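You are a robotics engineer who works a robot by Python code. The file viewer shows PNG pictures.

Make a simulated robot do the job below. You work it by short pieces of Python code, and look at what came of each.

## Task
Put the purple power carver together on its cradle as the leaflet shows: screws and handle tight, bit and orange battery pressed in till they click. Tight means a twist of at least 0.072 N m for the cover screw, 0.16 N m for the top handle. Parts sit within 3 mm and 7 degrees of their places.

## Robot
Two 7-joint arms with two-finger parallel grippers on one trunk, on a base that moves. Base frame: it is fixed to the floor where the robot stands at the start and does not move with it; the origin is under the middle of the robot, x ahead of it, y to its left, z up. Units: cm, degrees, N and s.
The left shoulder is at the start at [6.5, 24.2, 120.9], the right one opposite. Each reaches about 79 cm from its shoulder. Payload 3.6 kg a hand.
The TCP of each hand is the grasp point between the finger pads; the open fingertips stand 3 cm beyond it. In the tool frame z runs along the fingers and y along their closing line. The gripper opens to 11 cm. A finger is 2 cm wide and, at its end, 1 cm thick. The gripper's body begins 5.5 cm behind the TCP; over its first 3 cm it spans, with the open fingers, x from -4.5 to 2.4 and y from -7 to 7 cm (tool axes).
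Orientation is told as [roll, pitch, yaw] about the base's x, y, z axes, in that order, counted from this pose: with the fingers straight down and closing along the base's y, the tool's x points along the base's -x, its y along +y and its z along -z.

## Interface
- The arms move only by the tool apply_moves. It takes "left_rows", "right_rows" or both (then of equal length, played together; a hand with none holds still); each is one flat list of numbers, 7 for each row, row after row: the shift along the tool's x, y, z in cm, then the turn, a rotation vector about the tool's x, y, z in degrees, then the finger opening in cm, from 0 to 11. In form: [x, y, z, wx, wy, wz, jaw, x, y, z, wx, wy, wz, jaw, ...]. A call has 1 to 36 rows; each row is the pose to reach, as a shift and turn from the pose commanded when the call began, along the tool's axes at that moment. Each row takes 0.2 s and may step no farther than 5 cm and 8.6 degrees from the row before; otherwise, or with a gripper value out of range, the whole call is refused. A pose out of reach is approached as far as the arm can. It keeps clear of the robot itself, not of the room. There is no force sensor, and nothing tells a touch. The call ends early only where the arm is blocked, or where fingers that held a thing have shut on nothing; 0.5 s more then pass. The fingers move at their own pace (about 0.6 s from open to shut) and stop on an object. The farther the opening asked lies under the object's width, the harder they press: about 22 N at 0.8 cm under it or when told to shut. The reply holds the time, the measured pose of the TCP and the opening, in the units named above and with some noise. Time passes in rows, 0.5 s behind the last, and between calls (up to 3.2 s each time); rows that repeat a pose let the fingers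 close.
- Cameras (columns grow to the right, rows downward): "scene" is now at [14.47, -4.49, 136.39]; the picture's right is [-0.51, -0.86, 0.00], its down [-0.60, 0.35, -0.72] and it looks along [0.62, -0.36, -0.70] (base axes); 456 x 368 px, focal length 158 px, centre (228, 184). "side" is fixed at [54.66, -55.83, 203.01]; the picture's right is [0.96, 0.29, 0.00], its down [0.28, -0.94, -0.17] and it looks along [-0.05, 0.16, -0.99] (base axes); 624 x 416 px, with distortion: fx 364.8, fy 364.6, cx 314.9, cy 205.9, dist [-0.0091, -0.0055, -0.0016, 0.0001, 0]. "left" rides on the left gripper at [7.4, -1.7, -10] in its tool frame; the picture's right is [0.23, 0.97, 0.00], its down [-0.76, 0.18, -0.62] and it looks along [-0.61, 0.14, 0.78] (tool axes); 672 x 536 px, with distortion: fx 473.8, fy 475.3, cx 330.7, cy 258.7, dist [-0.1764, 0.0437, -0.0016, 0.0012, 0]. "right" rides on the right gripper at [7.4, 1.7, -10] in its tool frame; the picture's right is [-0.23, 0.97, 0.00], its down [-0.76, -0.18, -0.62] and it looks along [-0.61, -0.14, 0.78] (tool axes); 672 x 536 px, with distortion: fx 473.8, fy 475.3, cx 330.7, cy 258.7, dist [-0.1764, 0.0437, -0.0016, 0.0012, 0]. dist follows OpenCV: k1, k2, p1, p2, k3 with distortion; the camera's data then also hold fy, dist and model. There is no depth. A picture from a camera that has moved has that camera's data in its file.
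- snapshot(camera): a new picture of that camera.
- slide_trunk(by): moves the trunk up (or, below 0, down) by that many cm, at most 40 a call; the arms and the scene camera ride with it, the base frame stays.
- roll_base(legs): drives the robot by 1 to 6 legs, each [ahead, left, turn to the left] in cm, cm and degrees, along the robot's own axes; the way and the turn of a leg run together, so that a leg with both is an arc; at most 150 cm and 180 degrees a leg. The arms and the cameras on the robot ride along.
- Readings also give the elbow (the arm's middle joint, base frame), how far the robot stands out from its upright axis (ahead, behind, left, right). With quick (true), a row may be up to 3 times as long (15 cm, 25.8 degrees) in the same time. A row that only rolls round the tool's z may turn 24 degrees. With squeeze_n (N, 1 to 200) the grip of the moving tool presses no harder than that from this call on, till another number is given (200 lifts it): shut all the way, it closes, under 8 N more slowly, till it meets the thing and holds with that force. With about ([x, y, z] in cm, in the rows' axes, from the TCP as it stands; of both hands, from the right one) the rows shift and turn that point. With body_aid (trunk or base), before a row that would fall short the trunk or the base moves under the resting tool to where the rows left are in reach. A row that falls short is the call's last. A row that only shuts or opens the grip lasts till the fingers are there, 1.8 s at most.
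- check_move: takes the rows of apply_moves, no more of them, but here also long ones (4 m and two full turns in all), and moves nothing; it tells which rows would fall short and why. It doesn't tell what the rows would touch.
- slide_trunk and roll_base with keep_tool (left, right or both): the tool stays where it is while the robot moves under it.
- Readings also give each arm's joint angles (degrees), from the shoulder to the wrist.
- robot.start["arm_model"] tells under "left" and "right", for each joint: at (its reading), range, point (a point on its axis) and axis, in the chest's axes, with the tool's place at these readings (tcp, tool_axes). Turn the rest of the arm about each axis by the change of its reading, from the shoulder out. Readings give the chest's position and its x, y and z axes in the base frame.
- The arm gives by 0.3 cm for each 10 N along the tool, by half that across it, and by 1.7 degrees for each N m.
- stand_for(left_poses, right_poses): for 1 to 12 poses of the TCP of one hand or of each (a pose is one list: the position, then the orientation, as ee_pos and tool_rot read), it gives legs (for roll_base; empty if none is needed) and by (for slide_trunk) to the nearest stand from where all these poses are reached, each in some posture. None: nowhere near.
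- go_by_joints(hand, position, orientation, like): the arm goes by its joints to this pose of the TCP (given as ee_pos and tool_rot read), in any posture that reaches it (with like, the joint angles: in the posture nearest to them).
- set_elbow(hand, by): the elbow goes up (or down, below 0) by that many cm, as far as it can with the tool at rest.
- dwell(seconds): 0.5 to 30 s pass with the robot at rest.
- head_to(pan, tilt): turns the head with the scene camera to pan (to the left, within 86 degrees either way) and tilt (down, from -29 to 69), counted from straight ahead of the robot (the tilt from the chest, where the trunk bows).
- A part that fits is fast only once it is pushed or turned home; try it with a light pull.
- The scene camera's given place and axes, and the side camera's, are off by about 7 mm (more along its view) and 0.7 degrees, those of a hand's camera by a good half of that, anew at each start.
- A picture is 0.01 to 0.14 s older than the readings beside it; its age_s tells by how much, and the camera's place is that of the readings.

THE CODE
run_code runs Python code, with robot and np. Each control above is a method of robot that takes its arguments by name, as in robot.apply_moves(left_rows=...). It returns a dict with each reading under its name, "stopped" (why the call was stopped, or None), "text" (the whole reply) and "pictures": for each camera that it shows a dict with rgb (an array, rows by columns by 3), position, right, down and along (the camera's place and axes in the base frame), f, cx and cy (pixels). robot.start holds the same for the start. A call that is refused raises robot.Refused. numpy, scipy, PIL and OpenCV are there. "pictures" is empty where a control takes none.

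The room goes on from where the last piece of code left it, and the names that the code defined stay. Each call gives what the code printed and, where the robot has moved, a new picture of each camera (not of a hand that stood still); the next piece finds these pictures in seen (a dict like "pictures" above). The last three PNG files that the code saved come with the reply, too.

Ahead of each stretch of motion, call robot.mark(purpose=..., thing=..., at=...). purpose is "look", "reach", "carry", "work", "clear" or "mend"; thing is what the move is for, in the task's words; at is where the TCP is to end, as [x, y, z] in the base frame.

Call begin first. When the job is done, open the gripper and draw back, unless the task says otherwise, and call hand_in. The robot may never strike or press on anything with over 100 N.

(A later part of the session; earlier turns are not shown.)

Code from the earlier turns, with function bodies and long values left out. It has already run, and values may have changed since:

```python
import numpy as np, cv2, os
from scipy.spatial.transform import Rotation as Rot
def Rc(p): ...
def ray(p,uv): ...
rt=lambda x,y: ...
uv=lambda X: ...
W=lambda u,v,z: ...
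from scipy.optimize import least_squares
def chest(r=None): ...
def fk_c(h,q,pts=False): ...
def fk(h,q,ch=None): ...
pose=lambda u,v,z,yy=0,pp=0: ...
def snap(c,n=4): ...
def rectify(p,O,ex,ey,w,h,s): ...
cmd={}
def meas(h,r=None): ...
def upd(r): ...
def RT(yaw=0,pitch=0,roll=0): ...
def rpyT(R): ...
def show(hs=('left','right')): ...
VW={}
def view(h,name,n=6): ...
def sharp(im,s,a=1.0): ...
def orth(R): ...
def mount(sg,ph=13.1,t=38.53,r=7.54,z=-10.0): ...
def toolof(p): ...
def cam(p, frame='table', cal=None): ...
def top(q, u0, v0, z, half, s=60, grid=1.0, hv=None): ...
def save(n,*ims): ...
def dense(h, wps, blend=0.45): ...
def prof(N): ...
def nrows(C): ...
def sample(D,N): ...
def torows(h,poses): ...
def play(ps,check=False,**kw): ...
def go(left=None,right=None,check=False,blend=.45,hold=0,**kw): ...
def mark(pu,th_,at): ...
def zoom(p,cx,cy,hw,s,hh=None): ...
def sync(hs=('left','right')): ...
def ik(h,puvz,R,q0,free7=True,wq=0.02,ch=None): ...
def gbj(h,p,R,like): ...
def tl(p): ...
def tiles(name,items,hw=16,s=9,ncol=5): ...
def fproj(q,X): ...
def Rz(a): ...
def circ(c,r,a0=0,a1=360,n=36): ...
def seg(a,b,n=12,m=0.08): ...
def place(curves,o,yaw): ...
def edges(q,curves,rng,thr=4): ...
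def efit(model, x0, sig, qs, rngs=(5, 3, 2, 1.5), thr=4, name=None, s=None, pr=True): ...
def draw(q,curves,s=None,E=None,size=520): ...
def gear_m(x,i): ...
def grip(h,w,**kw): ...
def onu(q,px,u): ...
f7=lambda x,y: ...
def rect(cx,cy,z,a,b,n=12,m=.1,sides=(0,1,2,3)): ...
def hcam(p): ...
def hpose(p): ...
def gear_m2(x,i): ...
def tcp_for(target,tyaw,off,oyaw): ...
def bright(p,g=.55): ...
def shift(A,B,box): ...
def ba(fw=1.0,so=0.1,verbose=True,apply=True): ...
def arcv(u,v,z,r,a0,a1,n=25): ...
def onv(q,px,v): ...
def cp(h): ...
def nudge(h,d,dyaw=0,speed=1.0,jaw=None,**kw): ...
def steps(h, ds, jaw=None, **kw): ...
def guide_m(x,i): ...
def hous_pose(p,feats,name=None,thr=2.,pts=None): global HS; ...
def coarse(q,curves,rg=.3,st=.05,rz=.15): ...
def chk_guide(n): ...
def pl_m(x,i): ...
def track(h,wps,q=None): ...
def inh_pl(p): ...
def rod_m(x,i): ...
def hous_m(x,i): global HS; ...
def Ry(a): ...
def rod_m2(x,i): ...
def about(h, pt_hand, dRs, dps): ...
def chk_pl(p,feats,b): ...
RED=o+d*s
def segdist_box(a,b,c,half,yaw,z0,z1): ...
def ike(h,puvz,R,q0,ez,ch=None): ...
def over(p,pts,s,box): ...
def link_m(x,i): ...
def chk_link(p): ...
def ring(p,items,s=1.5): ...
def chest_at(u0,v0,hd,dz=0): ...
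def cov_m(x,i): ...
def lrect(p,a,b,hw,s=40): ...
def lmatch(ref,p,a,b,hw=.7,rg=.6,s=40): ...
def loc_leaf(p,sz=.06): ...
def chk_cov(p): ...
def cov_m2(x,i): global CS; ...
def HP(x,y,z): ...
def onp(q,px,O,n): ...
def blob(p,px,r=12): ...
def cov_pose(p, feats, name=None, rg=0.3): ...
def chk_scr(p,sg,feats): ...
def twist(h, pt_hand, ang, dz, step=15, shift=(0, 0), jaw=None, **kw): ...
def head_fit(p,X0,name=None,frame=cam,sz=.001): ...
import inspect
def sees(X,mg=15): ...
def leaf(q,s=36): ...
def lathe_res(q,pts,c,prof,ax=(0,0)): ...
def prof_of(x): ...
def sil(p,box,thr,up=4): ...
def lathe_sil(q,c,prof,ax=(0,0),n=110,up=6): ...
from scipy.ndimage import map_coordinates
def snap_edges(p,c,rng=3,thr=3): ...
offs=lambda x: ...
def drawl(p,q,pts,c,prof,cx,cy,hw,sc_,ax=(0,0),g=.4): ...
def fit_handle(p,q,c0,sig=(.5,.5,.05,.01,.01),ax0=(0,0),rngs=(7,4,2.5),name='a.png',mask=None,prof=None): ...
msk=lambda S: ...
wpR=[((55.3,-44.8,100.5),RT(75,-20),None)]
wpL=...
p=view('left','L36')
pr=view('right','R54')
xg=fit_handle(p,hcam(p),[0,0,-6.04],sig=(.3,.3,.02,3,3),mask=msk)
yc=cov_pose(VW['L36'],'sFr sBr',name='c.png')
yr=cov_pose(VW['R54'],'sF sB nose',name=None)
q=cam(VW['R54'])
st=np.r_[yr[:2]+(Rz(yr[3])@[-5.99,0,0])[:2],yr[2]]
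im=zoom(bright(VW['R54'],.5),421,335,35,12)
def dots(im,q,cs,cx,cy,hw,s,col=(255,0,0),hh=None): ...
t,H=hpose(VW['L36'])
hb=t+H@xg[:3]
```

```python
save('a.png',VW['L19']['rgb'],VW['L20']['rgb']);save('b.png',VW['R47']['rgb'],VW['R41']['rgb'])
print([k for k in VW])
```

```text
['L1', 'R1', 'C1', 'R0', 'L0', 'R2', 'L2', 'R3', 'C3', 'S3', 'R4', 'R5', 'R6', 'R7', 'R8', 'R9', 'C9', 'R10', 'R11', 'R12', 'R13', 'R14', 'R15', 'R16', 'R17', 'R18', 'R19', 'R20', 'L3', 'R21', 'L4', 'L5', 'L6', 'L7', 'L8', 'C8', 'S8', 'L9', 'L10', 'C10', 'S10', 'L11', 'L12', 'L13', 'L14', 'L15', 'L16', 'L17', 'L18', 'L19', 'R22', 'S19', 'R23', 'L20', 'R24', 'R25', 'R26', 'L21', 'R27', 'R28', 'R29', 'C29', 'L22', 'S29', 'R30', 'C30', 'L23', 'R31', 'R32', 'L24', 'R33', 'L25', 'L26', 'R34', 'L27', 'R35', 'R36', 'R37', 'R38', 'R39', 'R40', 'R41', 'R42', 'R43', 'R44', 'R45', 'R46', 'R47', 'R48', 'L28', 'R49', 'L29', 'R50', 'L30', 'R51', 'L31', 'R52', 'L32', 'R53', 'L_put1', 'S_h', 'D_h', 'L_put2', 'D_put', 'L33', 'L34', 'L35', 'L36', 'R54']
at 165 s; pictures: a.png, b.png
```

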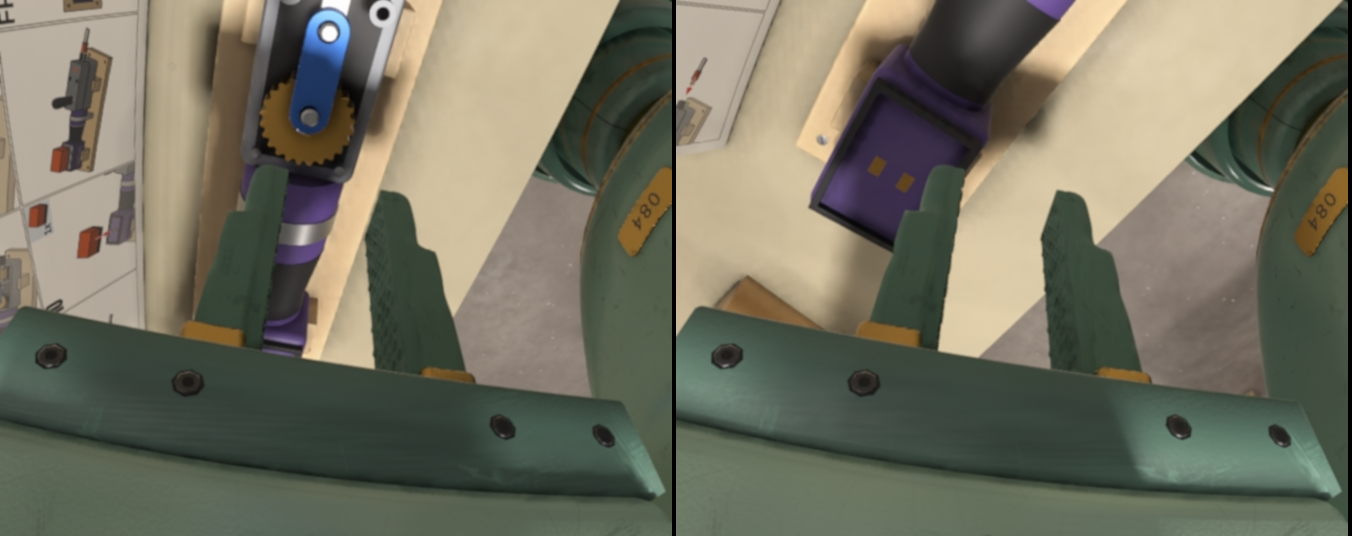

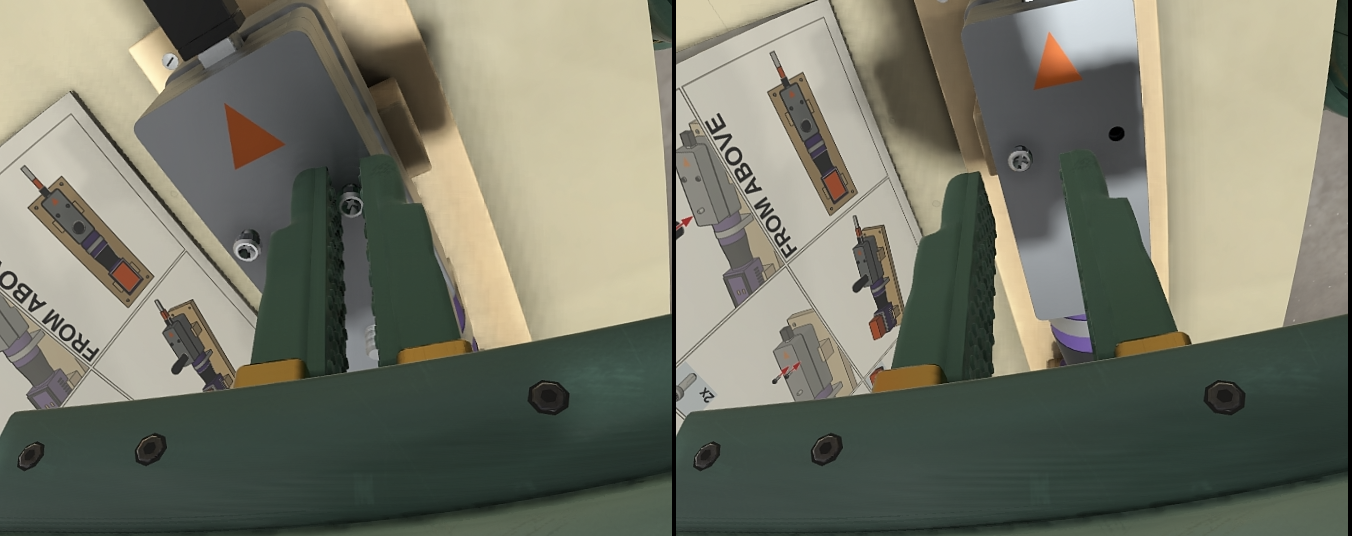

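```python
y41=cov_pose(VW['R41'],'hF sFn sB')
def mre(y,i): return place([seg((y[0],1.0,0),(y[0],2.4,0),20)],y41[:3],y41[3])
xr_=efit(mre,[-9.2],[.3],[cam(bright({k:v for k,v in VW['R41'].items() if k!='off'},.7))],rngs=(4,2),thr=1.5,name='b.png')
REAR=xr_[0]
def covL(p,name=None):
    def m(y,i): return place([seg((-2.5,-2.9,0),(1.8,-2.9,0),30,.02),seg((-2.5,2.9,0),(1.8,2.9,0),30,.02),seg((REAR+5.99,-2.3,0),(REAR+5.99,2.3,0),30,.02)],y[:3],y[3])
    q=cam(bright({k:v for k,v in p.items() if k!='off'},.7));y0=np.r_[58.33,-27.28,94.9,-90.15];y0[:3]+=coarse(q,m(y0,0),rg=.25)
    return efit(m,y0,[.15,.15,.1,.15],[q],rngs=(2.5,2,1.5),thr=1.,name=name,s=3)
yl=covL(VW['L36'],'a.png');print('handle bottom - stud base (left pic)',hb-yl[:3])
# right picture: handle's bottom rim against the stud
def mh(y,i): return [circ(y,1.32,-170,-25,40)]
qr_=cam(bright(VW['R54'],.7))
def hR(p,c0,sig=(.2,.1,.3),name='c.png'):
    q=cam(p);return fit_handle(p,q,c0,sig=list(sig)+[.01,.01],rngs=(4,2.5,2),name=name,mask=lambda S:S[:,1]<410-S[:,0]*.128)
xr2=hR(VW['R54'],st+[.06,0,2.4]);print('handle - stud (right pic)',xr2[:3]-st)
try:
    loc_leaf(VW['L36']);print('by leaflet: handle',hb+VW['L36']['off']-[58.33,-27.28,94.72])
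except Exception as e: print(e)
```

```text
fit [58.41, -33.089, 94.764, -90.102] 
  +- [0.004, 0.012, 0.023, 0.092] med px 0.23 n 90
fit [-9.154] 
  +- [0.011] med px 0.15 n 20
fit [58.316, -27.156, 95.125, -90.229] 
  +- [0.004, 0.008, 0.024, 0.103] med px 0.12 n 94
handle bottom - stud base (left pic) [0.14 0.02 2.33]
handle [ 58.48 -27.22  97.15  -0.    -0.  ] +- [0.03 0.09 0.04 0.01 0.01] n 18 0.1470429871707637
handle - stud (right pic) [ 0.09 -0.04  2.41]
leaf pts 5 off [-0.1  -0.06 -0.14] res 0.29
by leaflet: handle [0.03 0.09 2.59]
at 165 s; pictures: b.png, a.png, c.png
```

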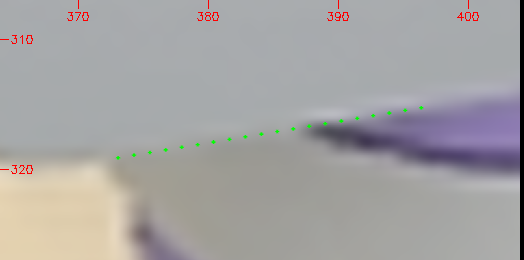

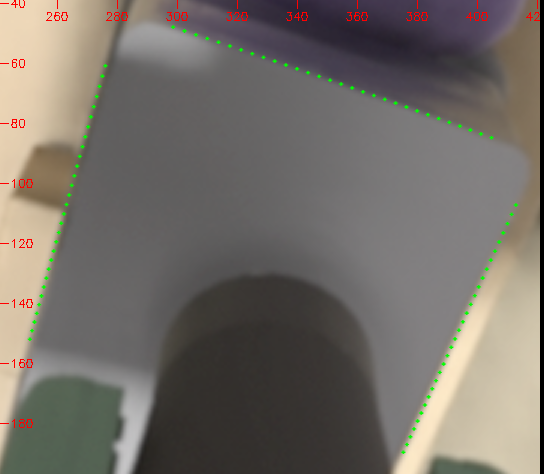

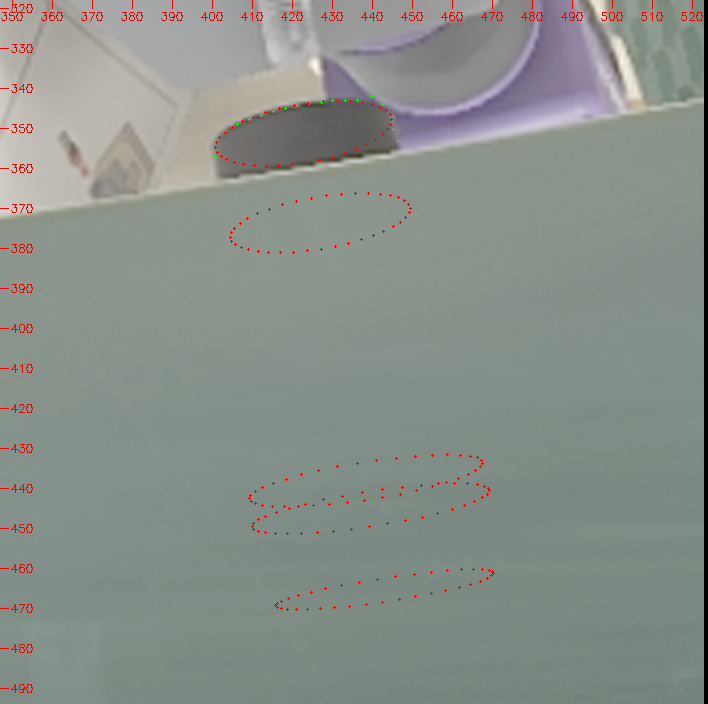

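```python
r=steps('left',[(-.05,-.02,-.5),(-.08,-.03,-1.0),(-.08,-.03,-1.35),(-.08,-.03,-1.65)])
def hcheck(n,left=True):
    p=view('left','L%d'%n);tl(p);pr=view('right','R%d'%(n+18))
    if left:
        xg=fit_handle(p,hcam(p),[0,0,-6.04],sig=(.3,.3,.2,3,3),mask=msk,name=None)
    yr=cov_pose(pr,'sF sB nose');st=np.r_[yr[:2]+(Rz(-90.32)@[-5.99,0,0])[:2],yr[2]]
    q=cam(pr);best=None
    g=cv2.GaussianBlur(cv2.cvtColor(pr['rgb'],cv2.COLOR_RGB2GRAY).astype(np.float32),(0,0),1)
    hs=np.arange(-.3,2.5,.04);v=[map_coordinates(g,fproj(q,circ(st+[0,0,h],1.34,-150,-40,20)).T[::-1],order=1).mean() for h in hs];h0=hs[np.argmin(np.gradient(v))]
    x=hR(pr,st+[0,0,h0],sig=(.2,.03,.3),name=None);print('>> handle - stud (right pic)',x[:3]-st)
    save('a.png',zoom(bright(pr,.6),420,320,45,9));return x[:3]-st
d=hcheck(37)
p=VW['L37'];t,H=hpose(p);yl=covL(p);print('left pic',t+H@xg[:3]-yl[:3])
```

```text
t 166.5 stopped None
left uvz [ 58.34 -27.14 101.73] rpyT [ -0.1   0.2 -84.8] w 3.27 err [-0.08  0.17  0.18] [0.19 0.12 0.2 ] 
   q [80.0, 45.6, -83.6, 130.4, -138.8, 114.4, 167.9] elb [ 65.85   0.76 119.51]
tool [ 58.48 -27.27 101.72] [ -0.11   0.   -84.73] vs cmd [0.06 0.04 0.17] [-0.01  0.11  0.27] w 3.27
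handle [-0.05  0.01 -5.83  0.72 -1.44] +- [0.02 0.01 0.07 0.14 0.51] n 52 0.19198338771621737
fit [58.375, -33.188, 94.742, -90.315] 
  +- [0.012, 0.031, 0.022, 0.095] med px 0.1 n 84
handle [ 58.46 -27.22  95.55   0.     0.  ] +- [0.01 0.03 0.02 0.01 0.01] n 35 0.29642565300377216
>> handle - stud (right pic) [ 0.05 -0.02  0.81]
fit [58.396, -27.349, 94.925, -90.197] 
  +- [0.004, 0.008, 0.021, 0.101] med px 0.13 n 94
left pic [0.1  0.07 0.76]
at 167 s; pictures: scene, left, side, a.png
```

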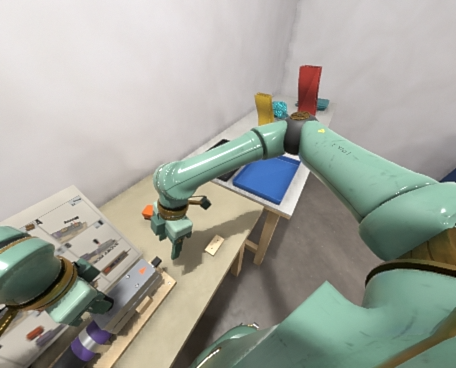

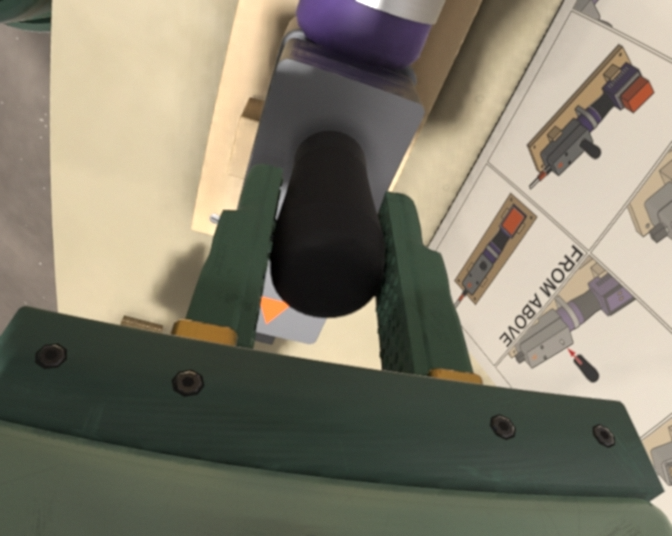

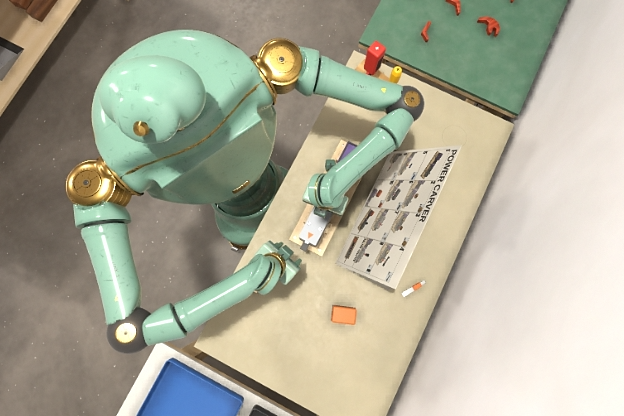

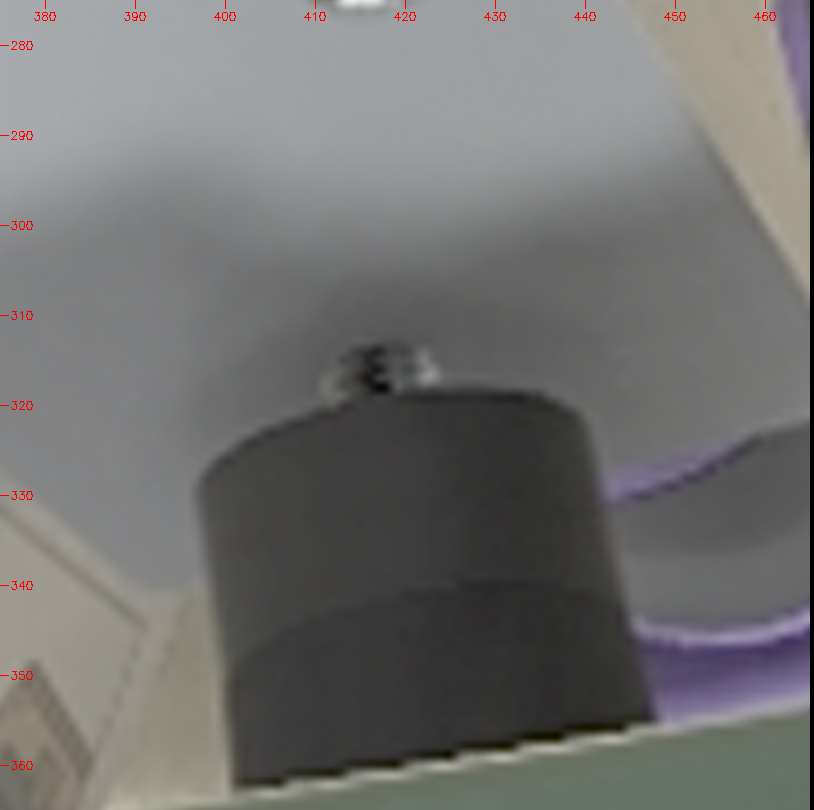

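```python
r=steps('left',[(-.02,0,-.3),(-.03,0,-.6)])
d=hcheck(38)
p=VW['L38'];t,H=hpose(p);yl=covL(p);print('left pic',t+H@xg[:3]-yl[:3])
```

```text
t 167.2 stopped None
left uvz [ 58.22 -27.21 101.17] rpyT [  0.    0.1 -84.9] w 3.26 err [-0.17  0.1   0.22] [0.1  0.01 0.1 ] 
   q [79.5, 45.6, -83.9, 130.3, -139.3, 114.0, 167.9] elb [ 65.49   0.77 119.24]
tool [ 58.47 -27.13 101.23] [  0.04   0.04 -84.76] vs cmd [0.08 0.18 0.28] [ 0.04 -0.04  0.24] w 3.26
handle [ 0.01  0.   -5.98  0.35 -0.39] +- [0.03 0.01 0.08 0.15 0.56] n 52 0.20570987958937775
fit [58.26, -33.13, 94.687, -90.197] 
  +- [0.012, 0.031, 0.022, 0.096] med px 0.12 n 84
handle [ 58.27 -27.17  95.06  -0.    -0.  ] +- [0.01 0.03 0.02 0.01 0.01] n 41 0.31438333741240465
>> handle - stud (right pic) [-0.03 -0.03  0.38]
fit [58.438, -27.178, 94.83, -90.179] 
  +- [0.004, 0.008, 0.022, 0.099] med px 0.13 n 89
left pic [0.06 0.04 0.37]
at 167 s; pictures: scene, left, side, a.png
```

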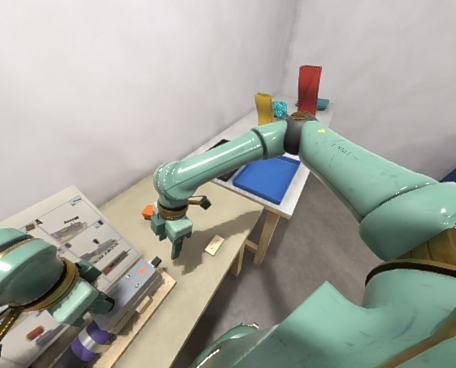

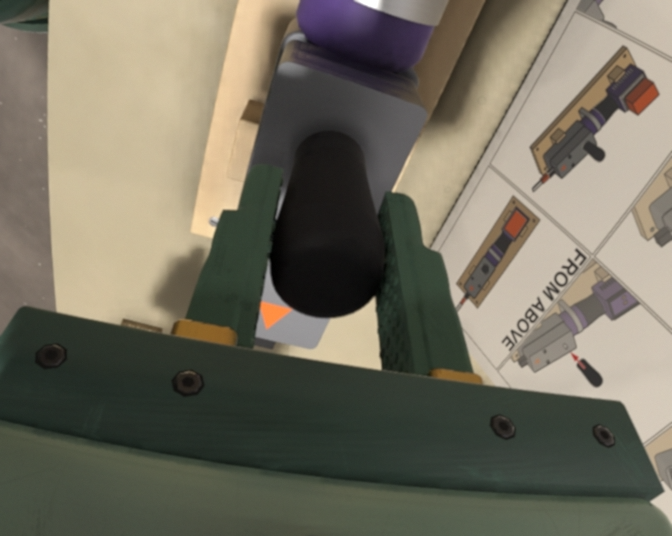

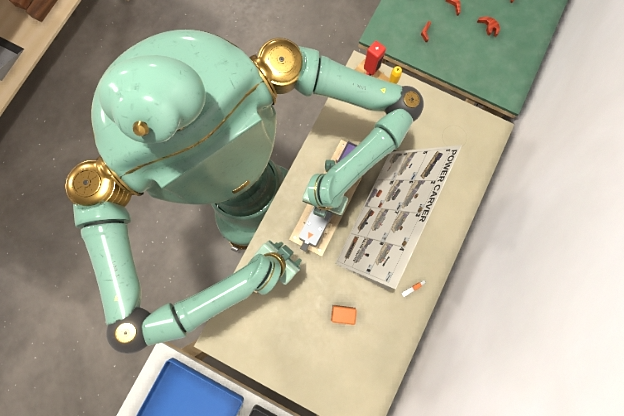

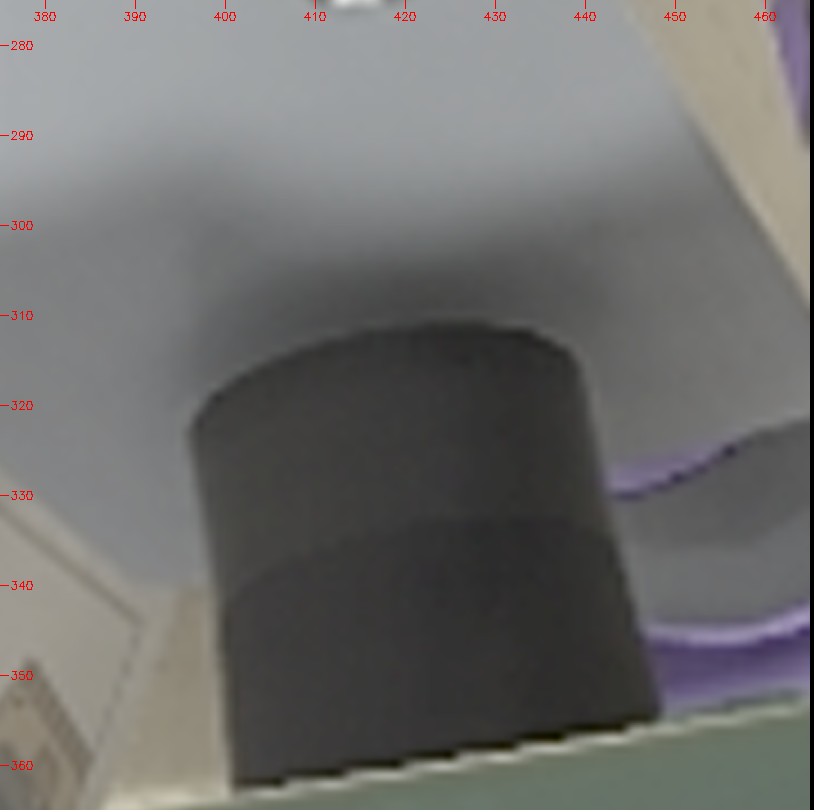

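```python
rows=[x for k in np.linspace(0,1,18)[1:] for x in (0,0,.12*k,0,0,330*k,2.0)]
print(robot.check_move(left_rows=[float(x) for x in rows])['text'])
```

```text
every row is in reach
at 167 s; pictures: scene, side
```

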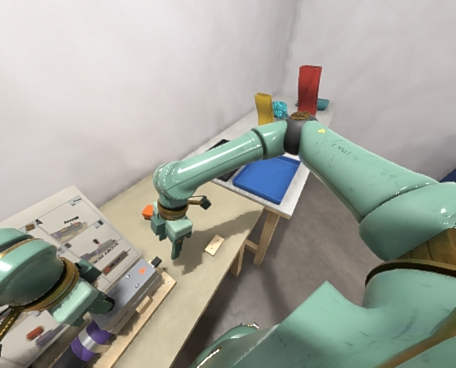

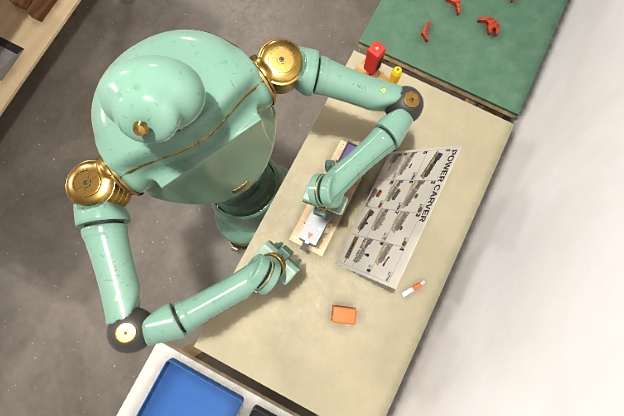

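```python
mark('work','top handle',cp('left'))
r=twist('left',(0,0,0),330,-.12,step=20,squeeze_n=15)
d=hcheck(39)
```

```text
t 171.1 stopped None
left uvz [ 58.27 -27.34 101.05] rpyT [ -0.2   0.  -54.7] w 3.28 err [-0.12 -0.03  0.22] [-0.12  0.16  0.3 ] 
   q [118.9, 36.5, -128.5, 130.1, -109.3, 70.2, -140.4] elb [ 66.01  -3.18 134.29]
tool [ 58.39 -27.27 101.09] [ -0.16  -0.13 -54.66] vs cmd [0.   0.04 0.26] [-0.2   0.06  0.34] w 3.28
handle [-0.09 -0.01 -5.67  0.74 -1.62] +- [0.02 0.01 0.07 0.14 0.5 ] n 53 0.18910755206175642
fit [58.292, -33.127, 94.668, -90.232] 
  +- [0.012, 0.032, 0.023, 0.095] med px 0.1 n 83
handle [ 58.31 -27.17  94.93   0.     0.  ] +- [0.01 0.03 0.02 0.01 0.01] n 41 0.3246134201343096
>> handle - stud (right pic) [-0.01 -0.03  0.27]
at 171 s; pictures: scene, left, side, a.png
```

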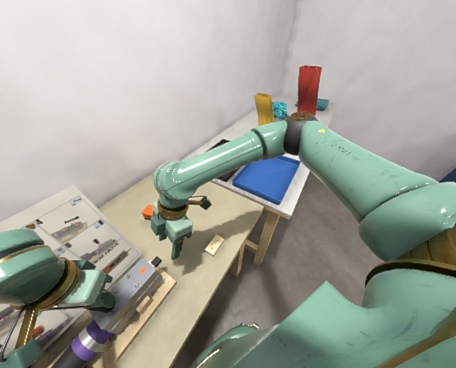

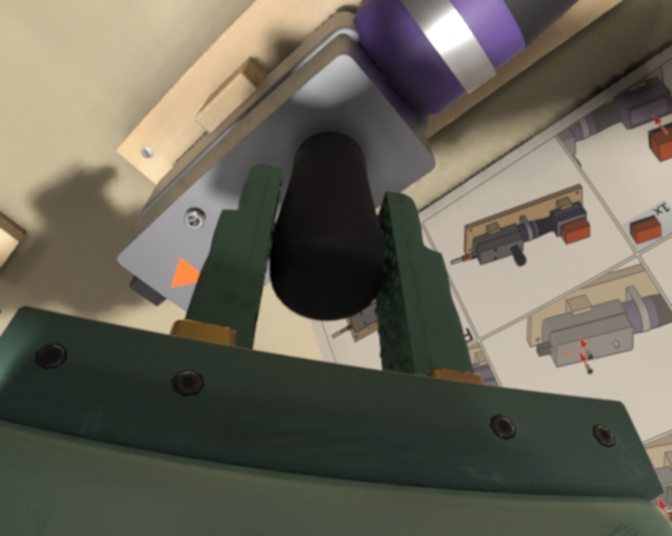

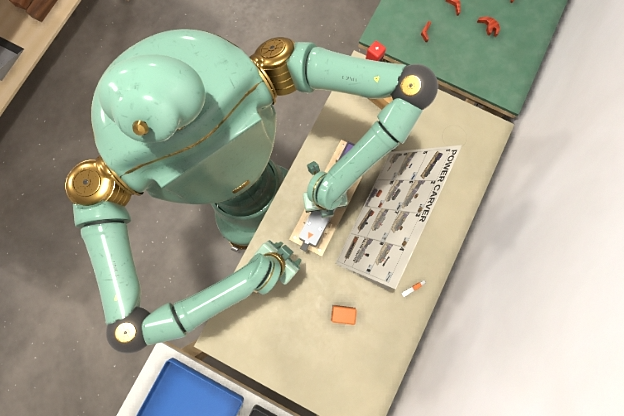

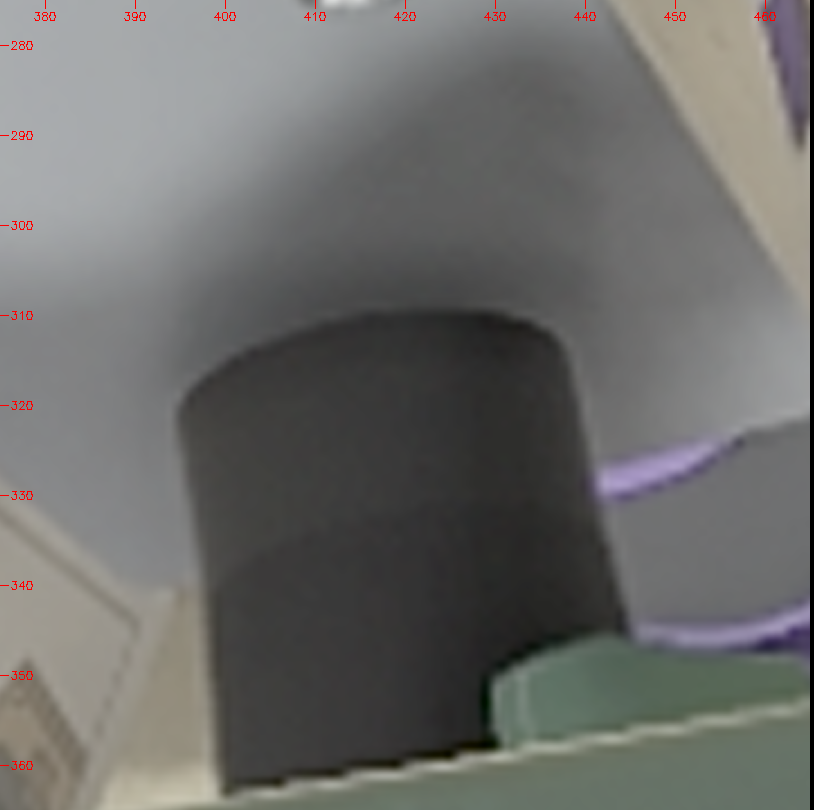

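```python
def prof_(n): w=np.ones(n);w[0]=w[-1]=.55;return np.cumsum(w)/w.sum()
def stroke(h,back,fwd,dz,wo=4.5,wc=2.0,lift=0.0,sb=23.5,sf=21,**kw):
    p0,Rr,j=cmd[h];rows=[[0,0,0,0,0,0,wo]]
    nb=int(np.ceil(back/sb+.9));nf=int(np.ceil(fwd/sf+.9))
    rows+=[[0,0,-lift*k,0,0,-back*k,wo] for k in prof_(nb)]
    rows+=[[0,0,-lift,0,0,-back,wc]]
    rows+=[[0,0,-lift-dz*k,0,0,-back+fwd*k,wc] for k in prof_(nf)]
    print(len(rows),'rows')
    r=upd(robot.apply_moves(**{h+'_rows':[round(float(x),4) for rw in rows for x in rw]},**kw))
    cmd[h]=[p0+np.array([0,0,lift+dz]),Rr@Rz(fwd-back),wc]
    if r['stopped']: print('STOPPED',r['text']);sync((h,))
    show((h,));return r
r=stroke('left',290,290,-.10,lift=.08,squeeze_n=15)
d=hcheck(40,left=False)
```

```text
31 rows
t 178.7 stopped None
left uvz [ 58.33 -27.12 100.7 ] rpyT [ -0.1  -0.1 -55. ] w 3.26 err [-0.06  0.19 -0.11] [-0.14  0.02 -0.  ] 
   q [120.3, 35.8, -129.8, 130.6, -108.6, 68.9, -139.7] elb [ 65.83  -3.39 134.7 ]
tool [ 58.28 -27.21 100.69] [ -0.09  -0.04 -54.98] vs cmd [-0.11  0.1  -0.12] [-0.08  0.05  0.02] w 3.26
fit [58.299, -33.133, 94.654, -90.237] 
  +- [0.012, 0.031, 0.022, 0.094] med px 0.12 n 83
handle [ 58.33 -27.17  94.82   0.     0.  ] +- [0.01 0.03 0.02 0.01 0.01] n 40 0.2791390235027613
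>> handle - stud (right pic) [ 0.   -0.02  0.16]
at 179 s; pictures: scene, left, side, a.png
```

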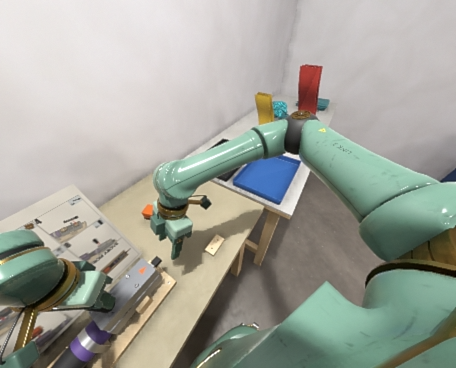

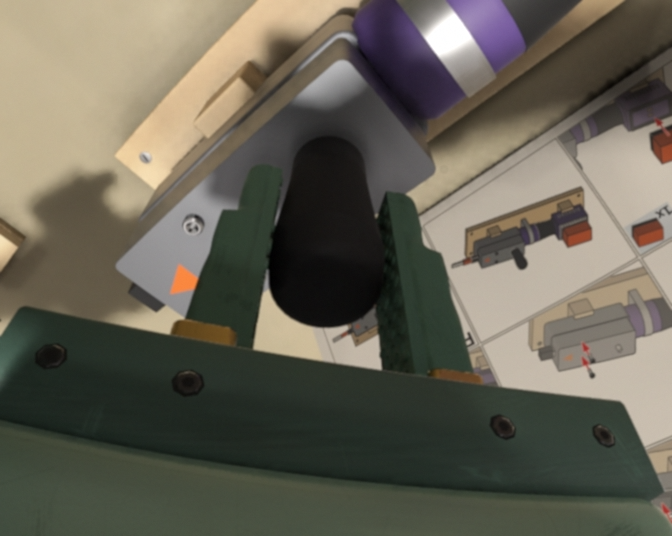

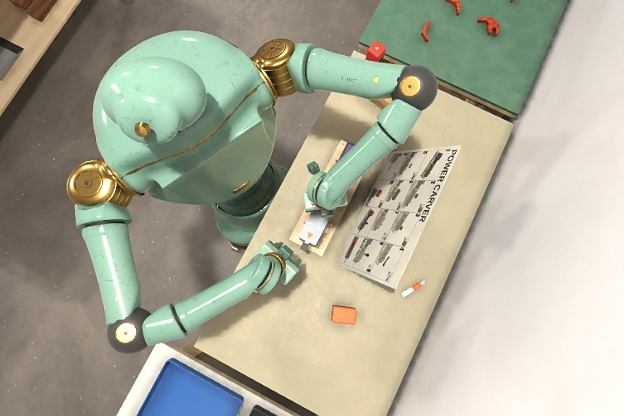

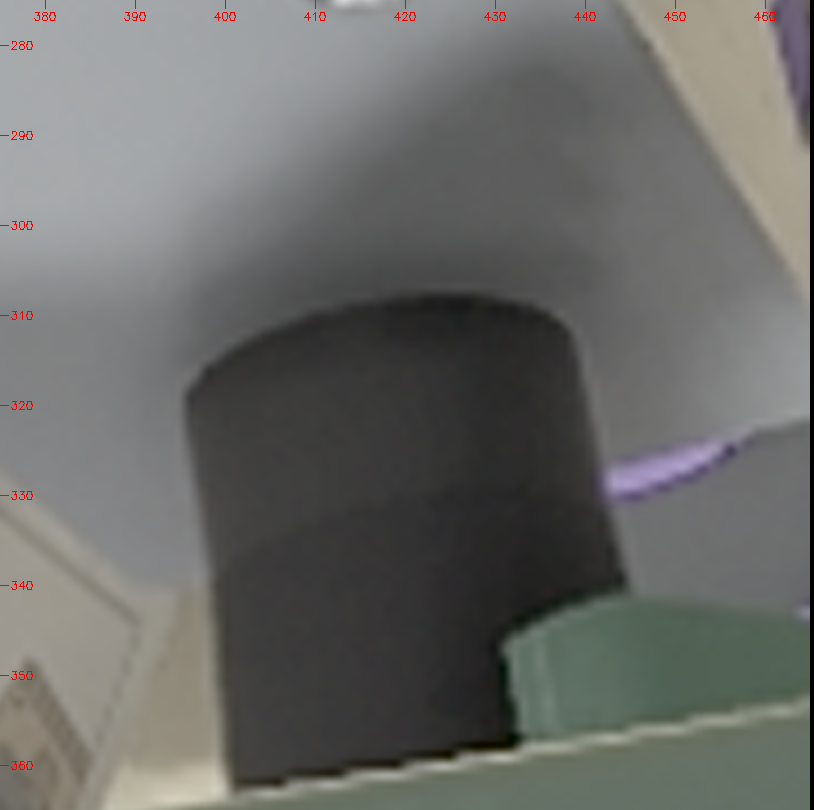

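```python
r=stroke('left',290,290,-.10,lift=.05,squeeze_n=15)
d=hcheck(41,left=False)
def relpose(p0,p1,maskf=None):
    # camera motion between two near-equal hand pictures, from the leaflet, cover and table
    q=cam(p0);g0=cv2.cvtColor(p0['rgb'],cv2.COLOR_RGB2GRAY);g1=cv2.cvtColor(p1['rgb'],cv2.COLOR_RGB2GRAY)
    m=np.zeros_like(g0);m[:300,:165]=255;m[:120,:]=255;m[:360,480:]=255;m[:180,400:]=255
    a=cv2.goodFeaturesToTrack(g0,200,.01,6,mask=m);b,s,e=cv2.calcOpticalFlowPyrLK(g0,g1,a,None,winSize=(15,15));a=a[s[:,0]==1,0];b=b[s[:,0]==1,0]
    n=np.array([25.6,0,-15.]);X=[]
    for x in a:
        o,d=ray(q,x);t=(np.array([69.03,0,84.42])-o)@n/(d@n);P=o+d*t
        X.append(P if t>0 and P[2]>84.4 else o+d*(89-o[2])/d[2])
    X=np.array(X);c=hpose(p0)[0]
    s=least_squares(lambda y:(fproj(q,(X-c-y[:3])@Rot.from_rotvec(np.radians(y[3:])).as_matrix()+c)-b).ravel(),np.zeros(6),loss='cauchy',f_scale=.2)
    print('rel shift',np.round(s.x[:3],3).tolist(),'turn',np.round(s.x[3:],3).tolist(),'n',len(X),'res',np.median(np.abs(s.fun)).round(3));return s.x
relpose(VW['L40'],VW['L41']);relpose(VW['L40'],VW['L39'])
```

```text
31 rows
t 186.4 stopped None
left uvz [ 58.37 -27.17 100.73] rpyT [ -0.1   0.3 -55.1] w 3.31 err [-0.02  0.14 -0.03] [ 0.19  0.25 -0.1 ] 
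   q [118.5, 36.0, -129.1, 129.7, -109.4, 69.7, -140.4] elb [ 65.63  -3.49 134.6 ]
tool [ 58.27 -27.22 100.77] [ -0.13   0.36 -55.02] vs cmd [-0.12  0.09  0.01] [ 0.22  0.31 -0.02] w 3.31
fit [58.306, -33.101, 94.649, -90.224] 
  +- [0.012, 0.032, 0.023, 0.096] med px 0.11 n 83
handle [ 58.33 -27.14  94.72   0.     0.  ] +- [0.01 0.03 0.02 0.01 0.01] n 41 0.2894977375646713
>> handle - stud (right pic) [-0.01 -0.03  0.07]
rel shift [0.026, -0.044, 0.011] turn [0.174, 0.085, -0.073] n 200 res 0.13
rel shift [0.039, -0.071, 0.284] turn [-0.158, -0.022, 0.316] n 199 res 0.104
at 186 s; pictures: scene, side, a.png
```

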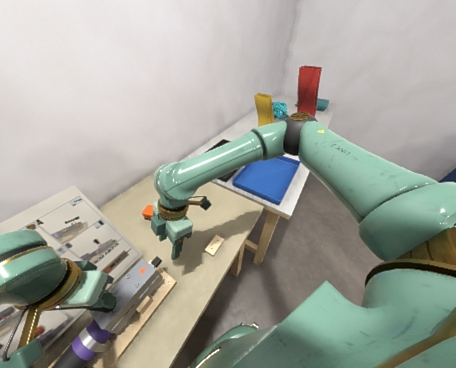

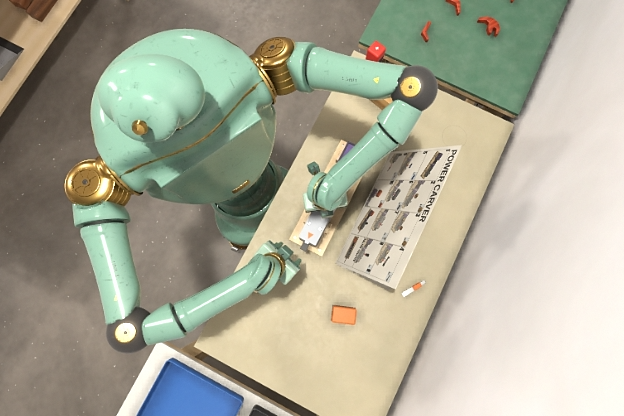

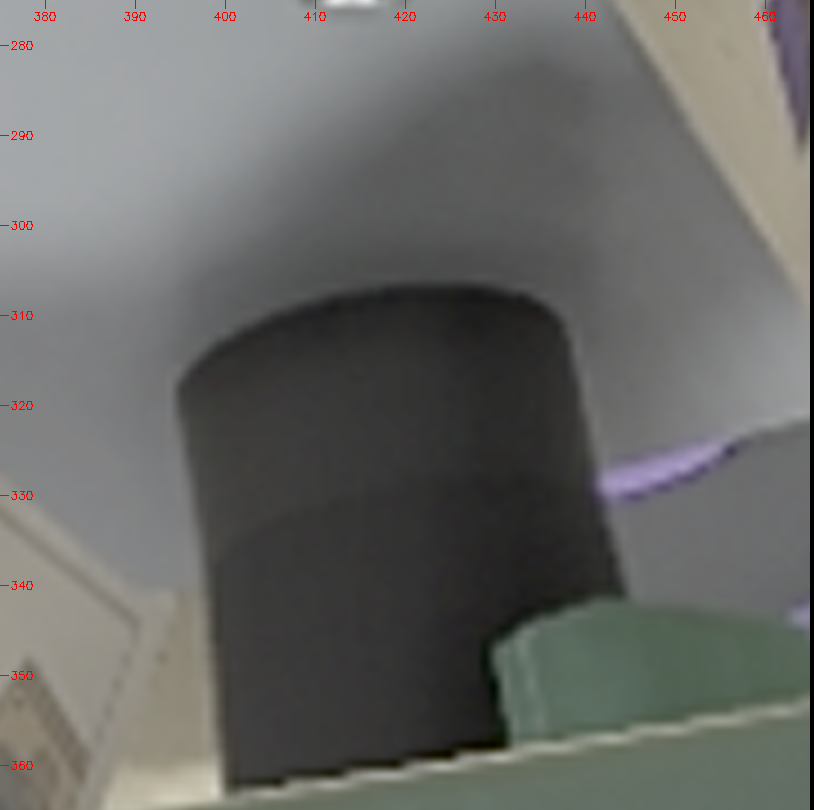

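```python
r=stroke('left',250,250,-.07,lift=.04,sf=15,squeeze_n=18)
d=hcheck(42,left=False)
relpose(VW['L41'],VW['L42']);relpose(VW['L40'],VW['L42'])
save('b.png',VW['L41']['rgb'],VW['L42']['rgb'])
```

```text
32 rows
t 194.6 stopped None
left uvz [ 58.34 -27.39 100.65] rpyT [ -0.1   0.  -54.5] w 3.3 err [-0.05 -0.08 -0.08] [-0.06  0.08  0.5 ] 
   q [118.7, 35.7, -129.4, 129.7, -109.5, 69.1, -139.4] elb [ 65.9   -3.72 134.79]
tool [ 58.5  -27.32 100.74] [  0.01   0.06 -54.47] vs cmd [ 0.11 -0.01  0.01] [0.06 0.02 0.53] w 3.3
fit [58.309, -33.086, 94.65, -90.231] 
  +- [0.012, 0.031, 0.022, 0.095] med px 0.11 n 84
handle [ 58.34 -27.12  94.66   0.     0.  ] +- [0.01 0.03 0.02 0.01 0.01] n 41 0.28892786684748595
>> handle - stud (right pic) [-0.01 -0.03  0.01]
rel shift [0.084, -0.166, -0.032] turn [-0.212, -0.248, 0.687] n 198 res 0.171
rel shift [0.1, -0.234, -0.044] turn [0.024, -0.236, 0.673] n 199 res 0.109
at 195 s; pictures: scene, side, a.png, b.png
```

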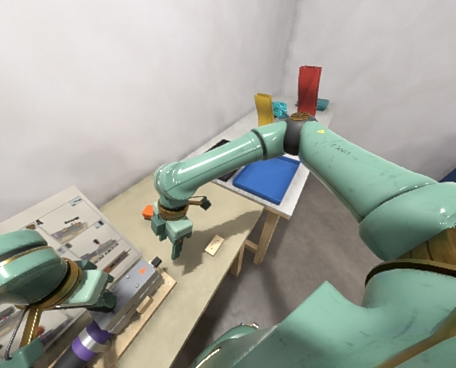

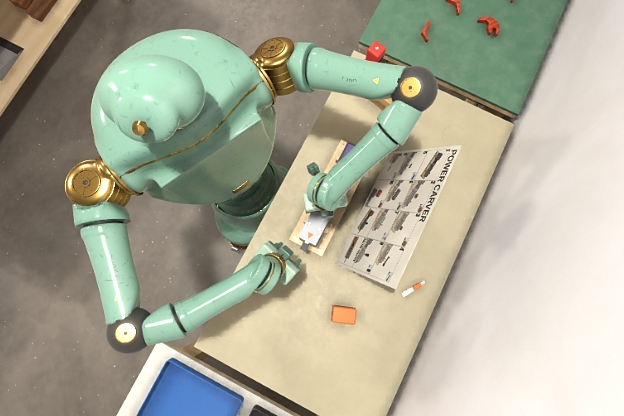

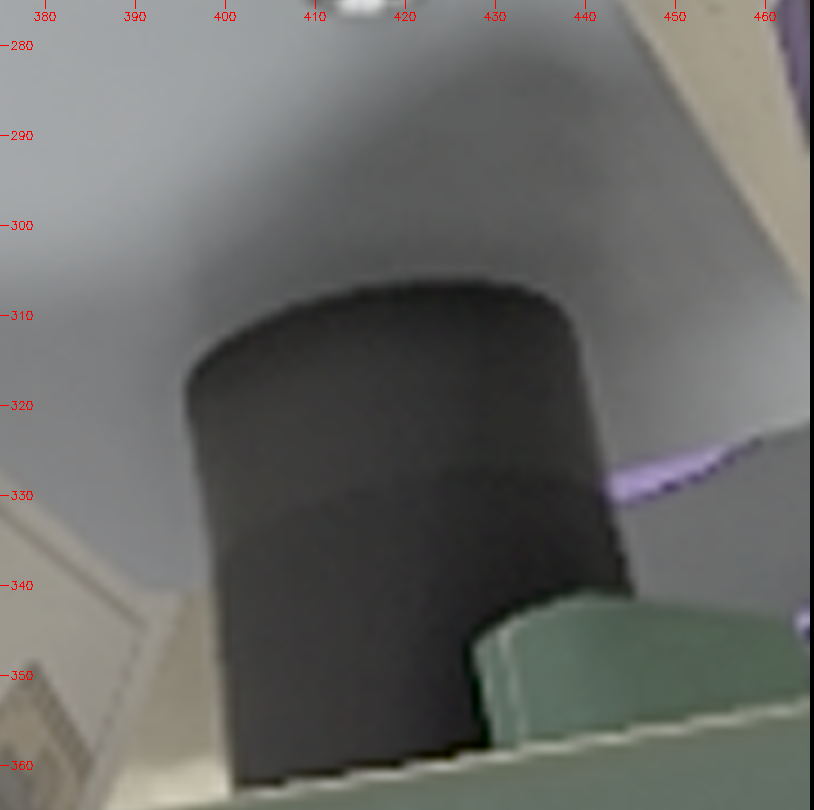

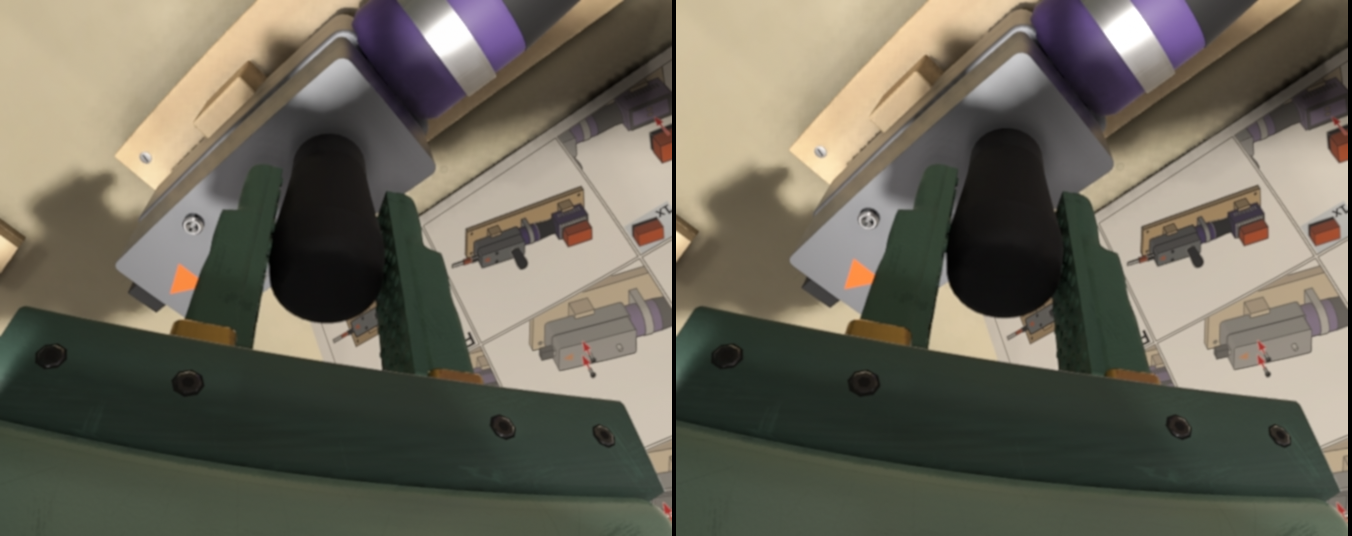

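```python
mark('clear','top handle',cp('left')+[0,0,8])
r=grip('left',5.5,squeeze_n=200)
d=hcheck(43,left=False)
relpose(VW['L42'],VW['L43'])
```

```text
t 195.1 stopped None
left uvz [ 58.4  -27.33 100.72] rpyT [ -0.1   0.  -54.9] w 5.47 err [ 0.01 -0.02 -0.01] [-0.06  0.08  0.1 ] 
   q [118.9, 35.8, -129.5, 129.8, -109.4, 69.1, -140.0] elb [ 65.68  -3.8  134.83]
tool [ 58.39 -27.28 100.77] [ -0.14   0.   -54.95] vs cmd [-0.    0.03  0.04] [-0.08  0.12  0.05] w 5.47
fit [58.301, -33.127, 94.642, -90.266] 
  +- [0.012, 0.031, 0.022, 0.095] med px 0.11 n 84
handle [ 58.35 -27.15  94.65   0.     0.  ] +- [0.01 0.01 0.   0.01 0.01] n 44 0.20783548860453674
>> handle - stud (right pic) [ 0.01 -0.01  0.  ]
rel shift [0.011, 0.121, 0.088] turn [-0.045, 0.111, -0.822] n 200 res 0.184
at 195 s; pictures: scene, left, side, a.png
```

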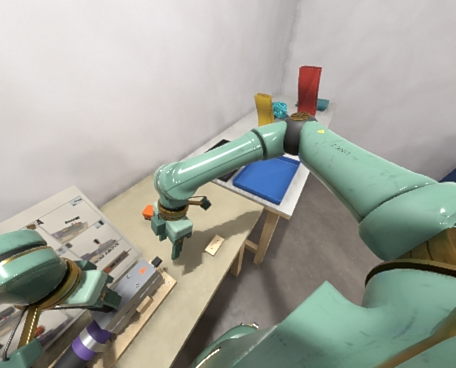

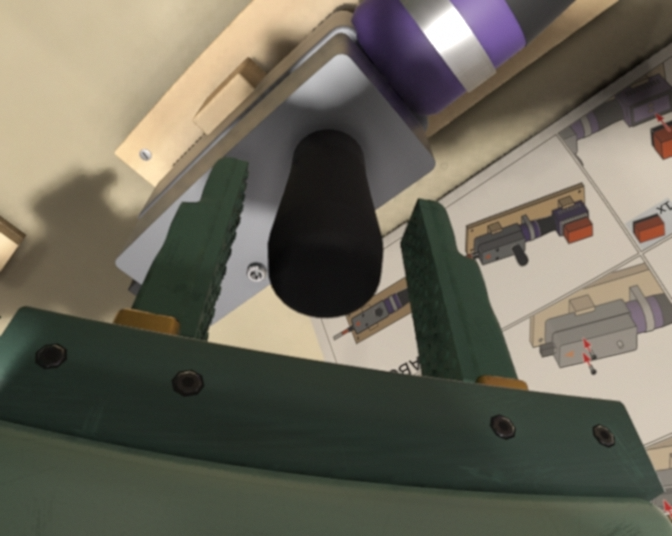

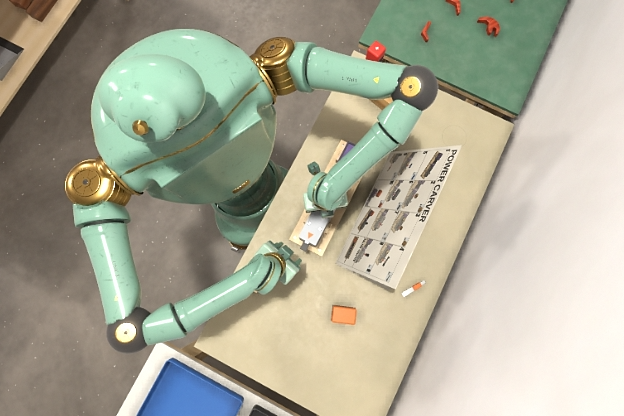

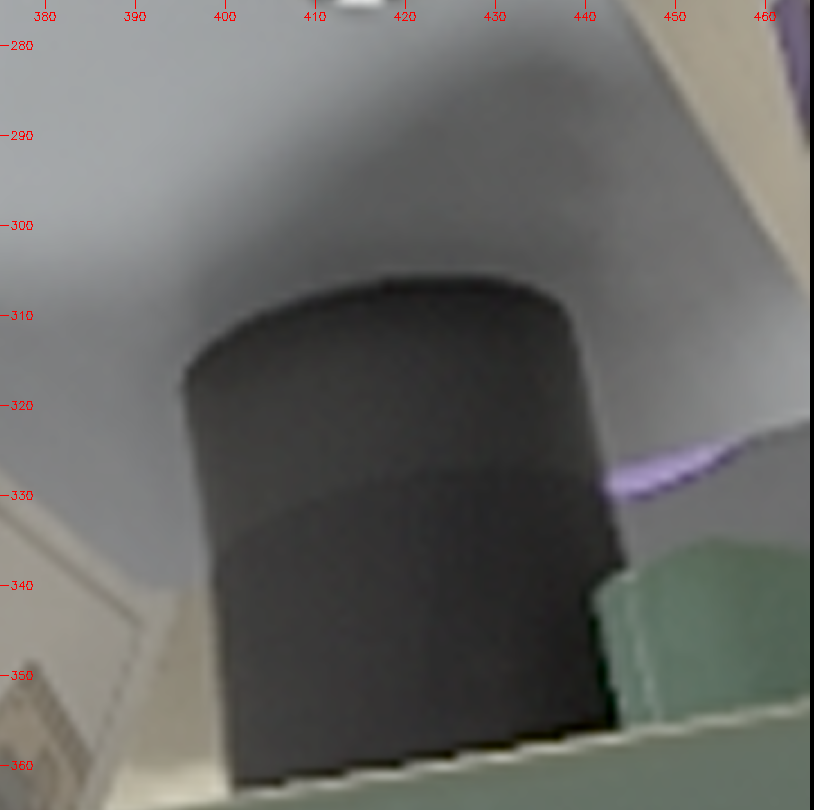

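```python
save('a.png',zoom(VW['R23'],363,333,75,6),zoom(VW['R21'],405,355,45,10))
save('b.png',top(cam(VW['R23']),95,-35.3,84.6,6,60),top(cam(VW['R22']),95,-35.3,84.6,6,60))
save('c.png',VW['R23']['rgb'],VW['R21']['rgb'])
```

```text
at 195 s; pictures: a.png, b.png, c.png
```

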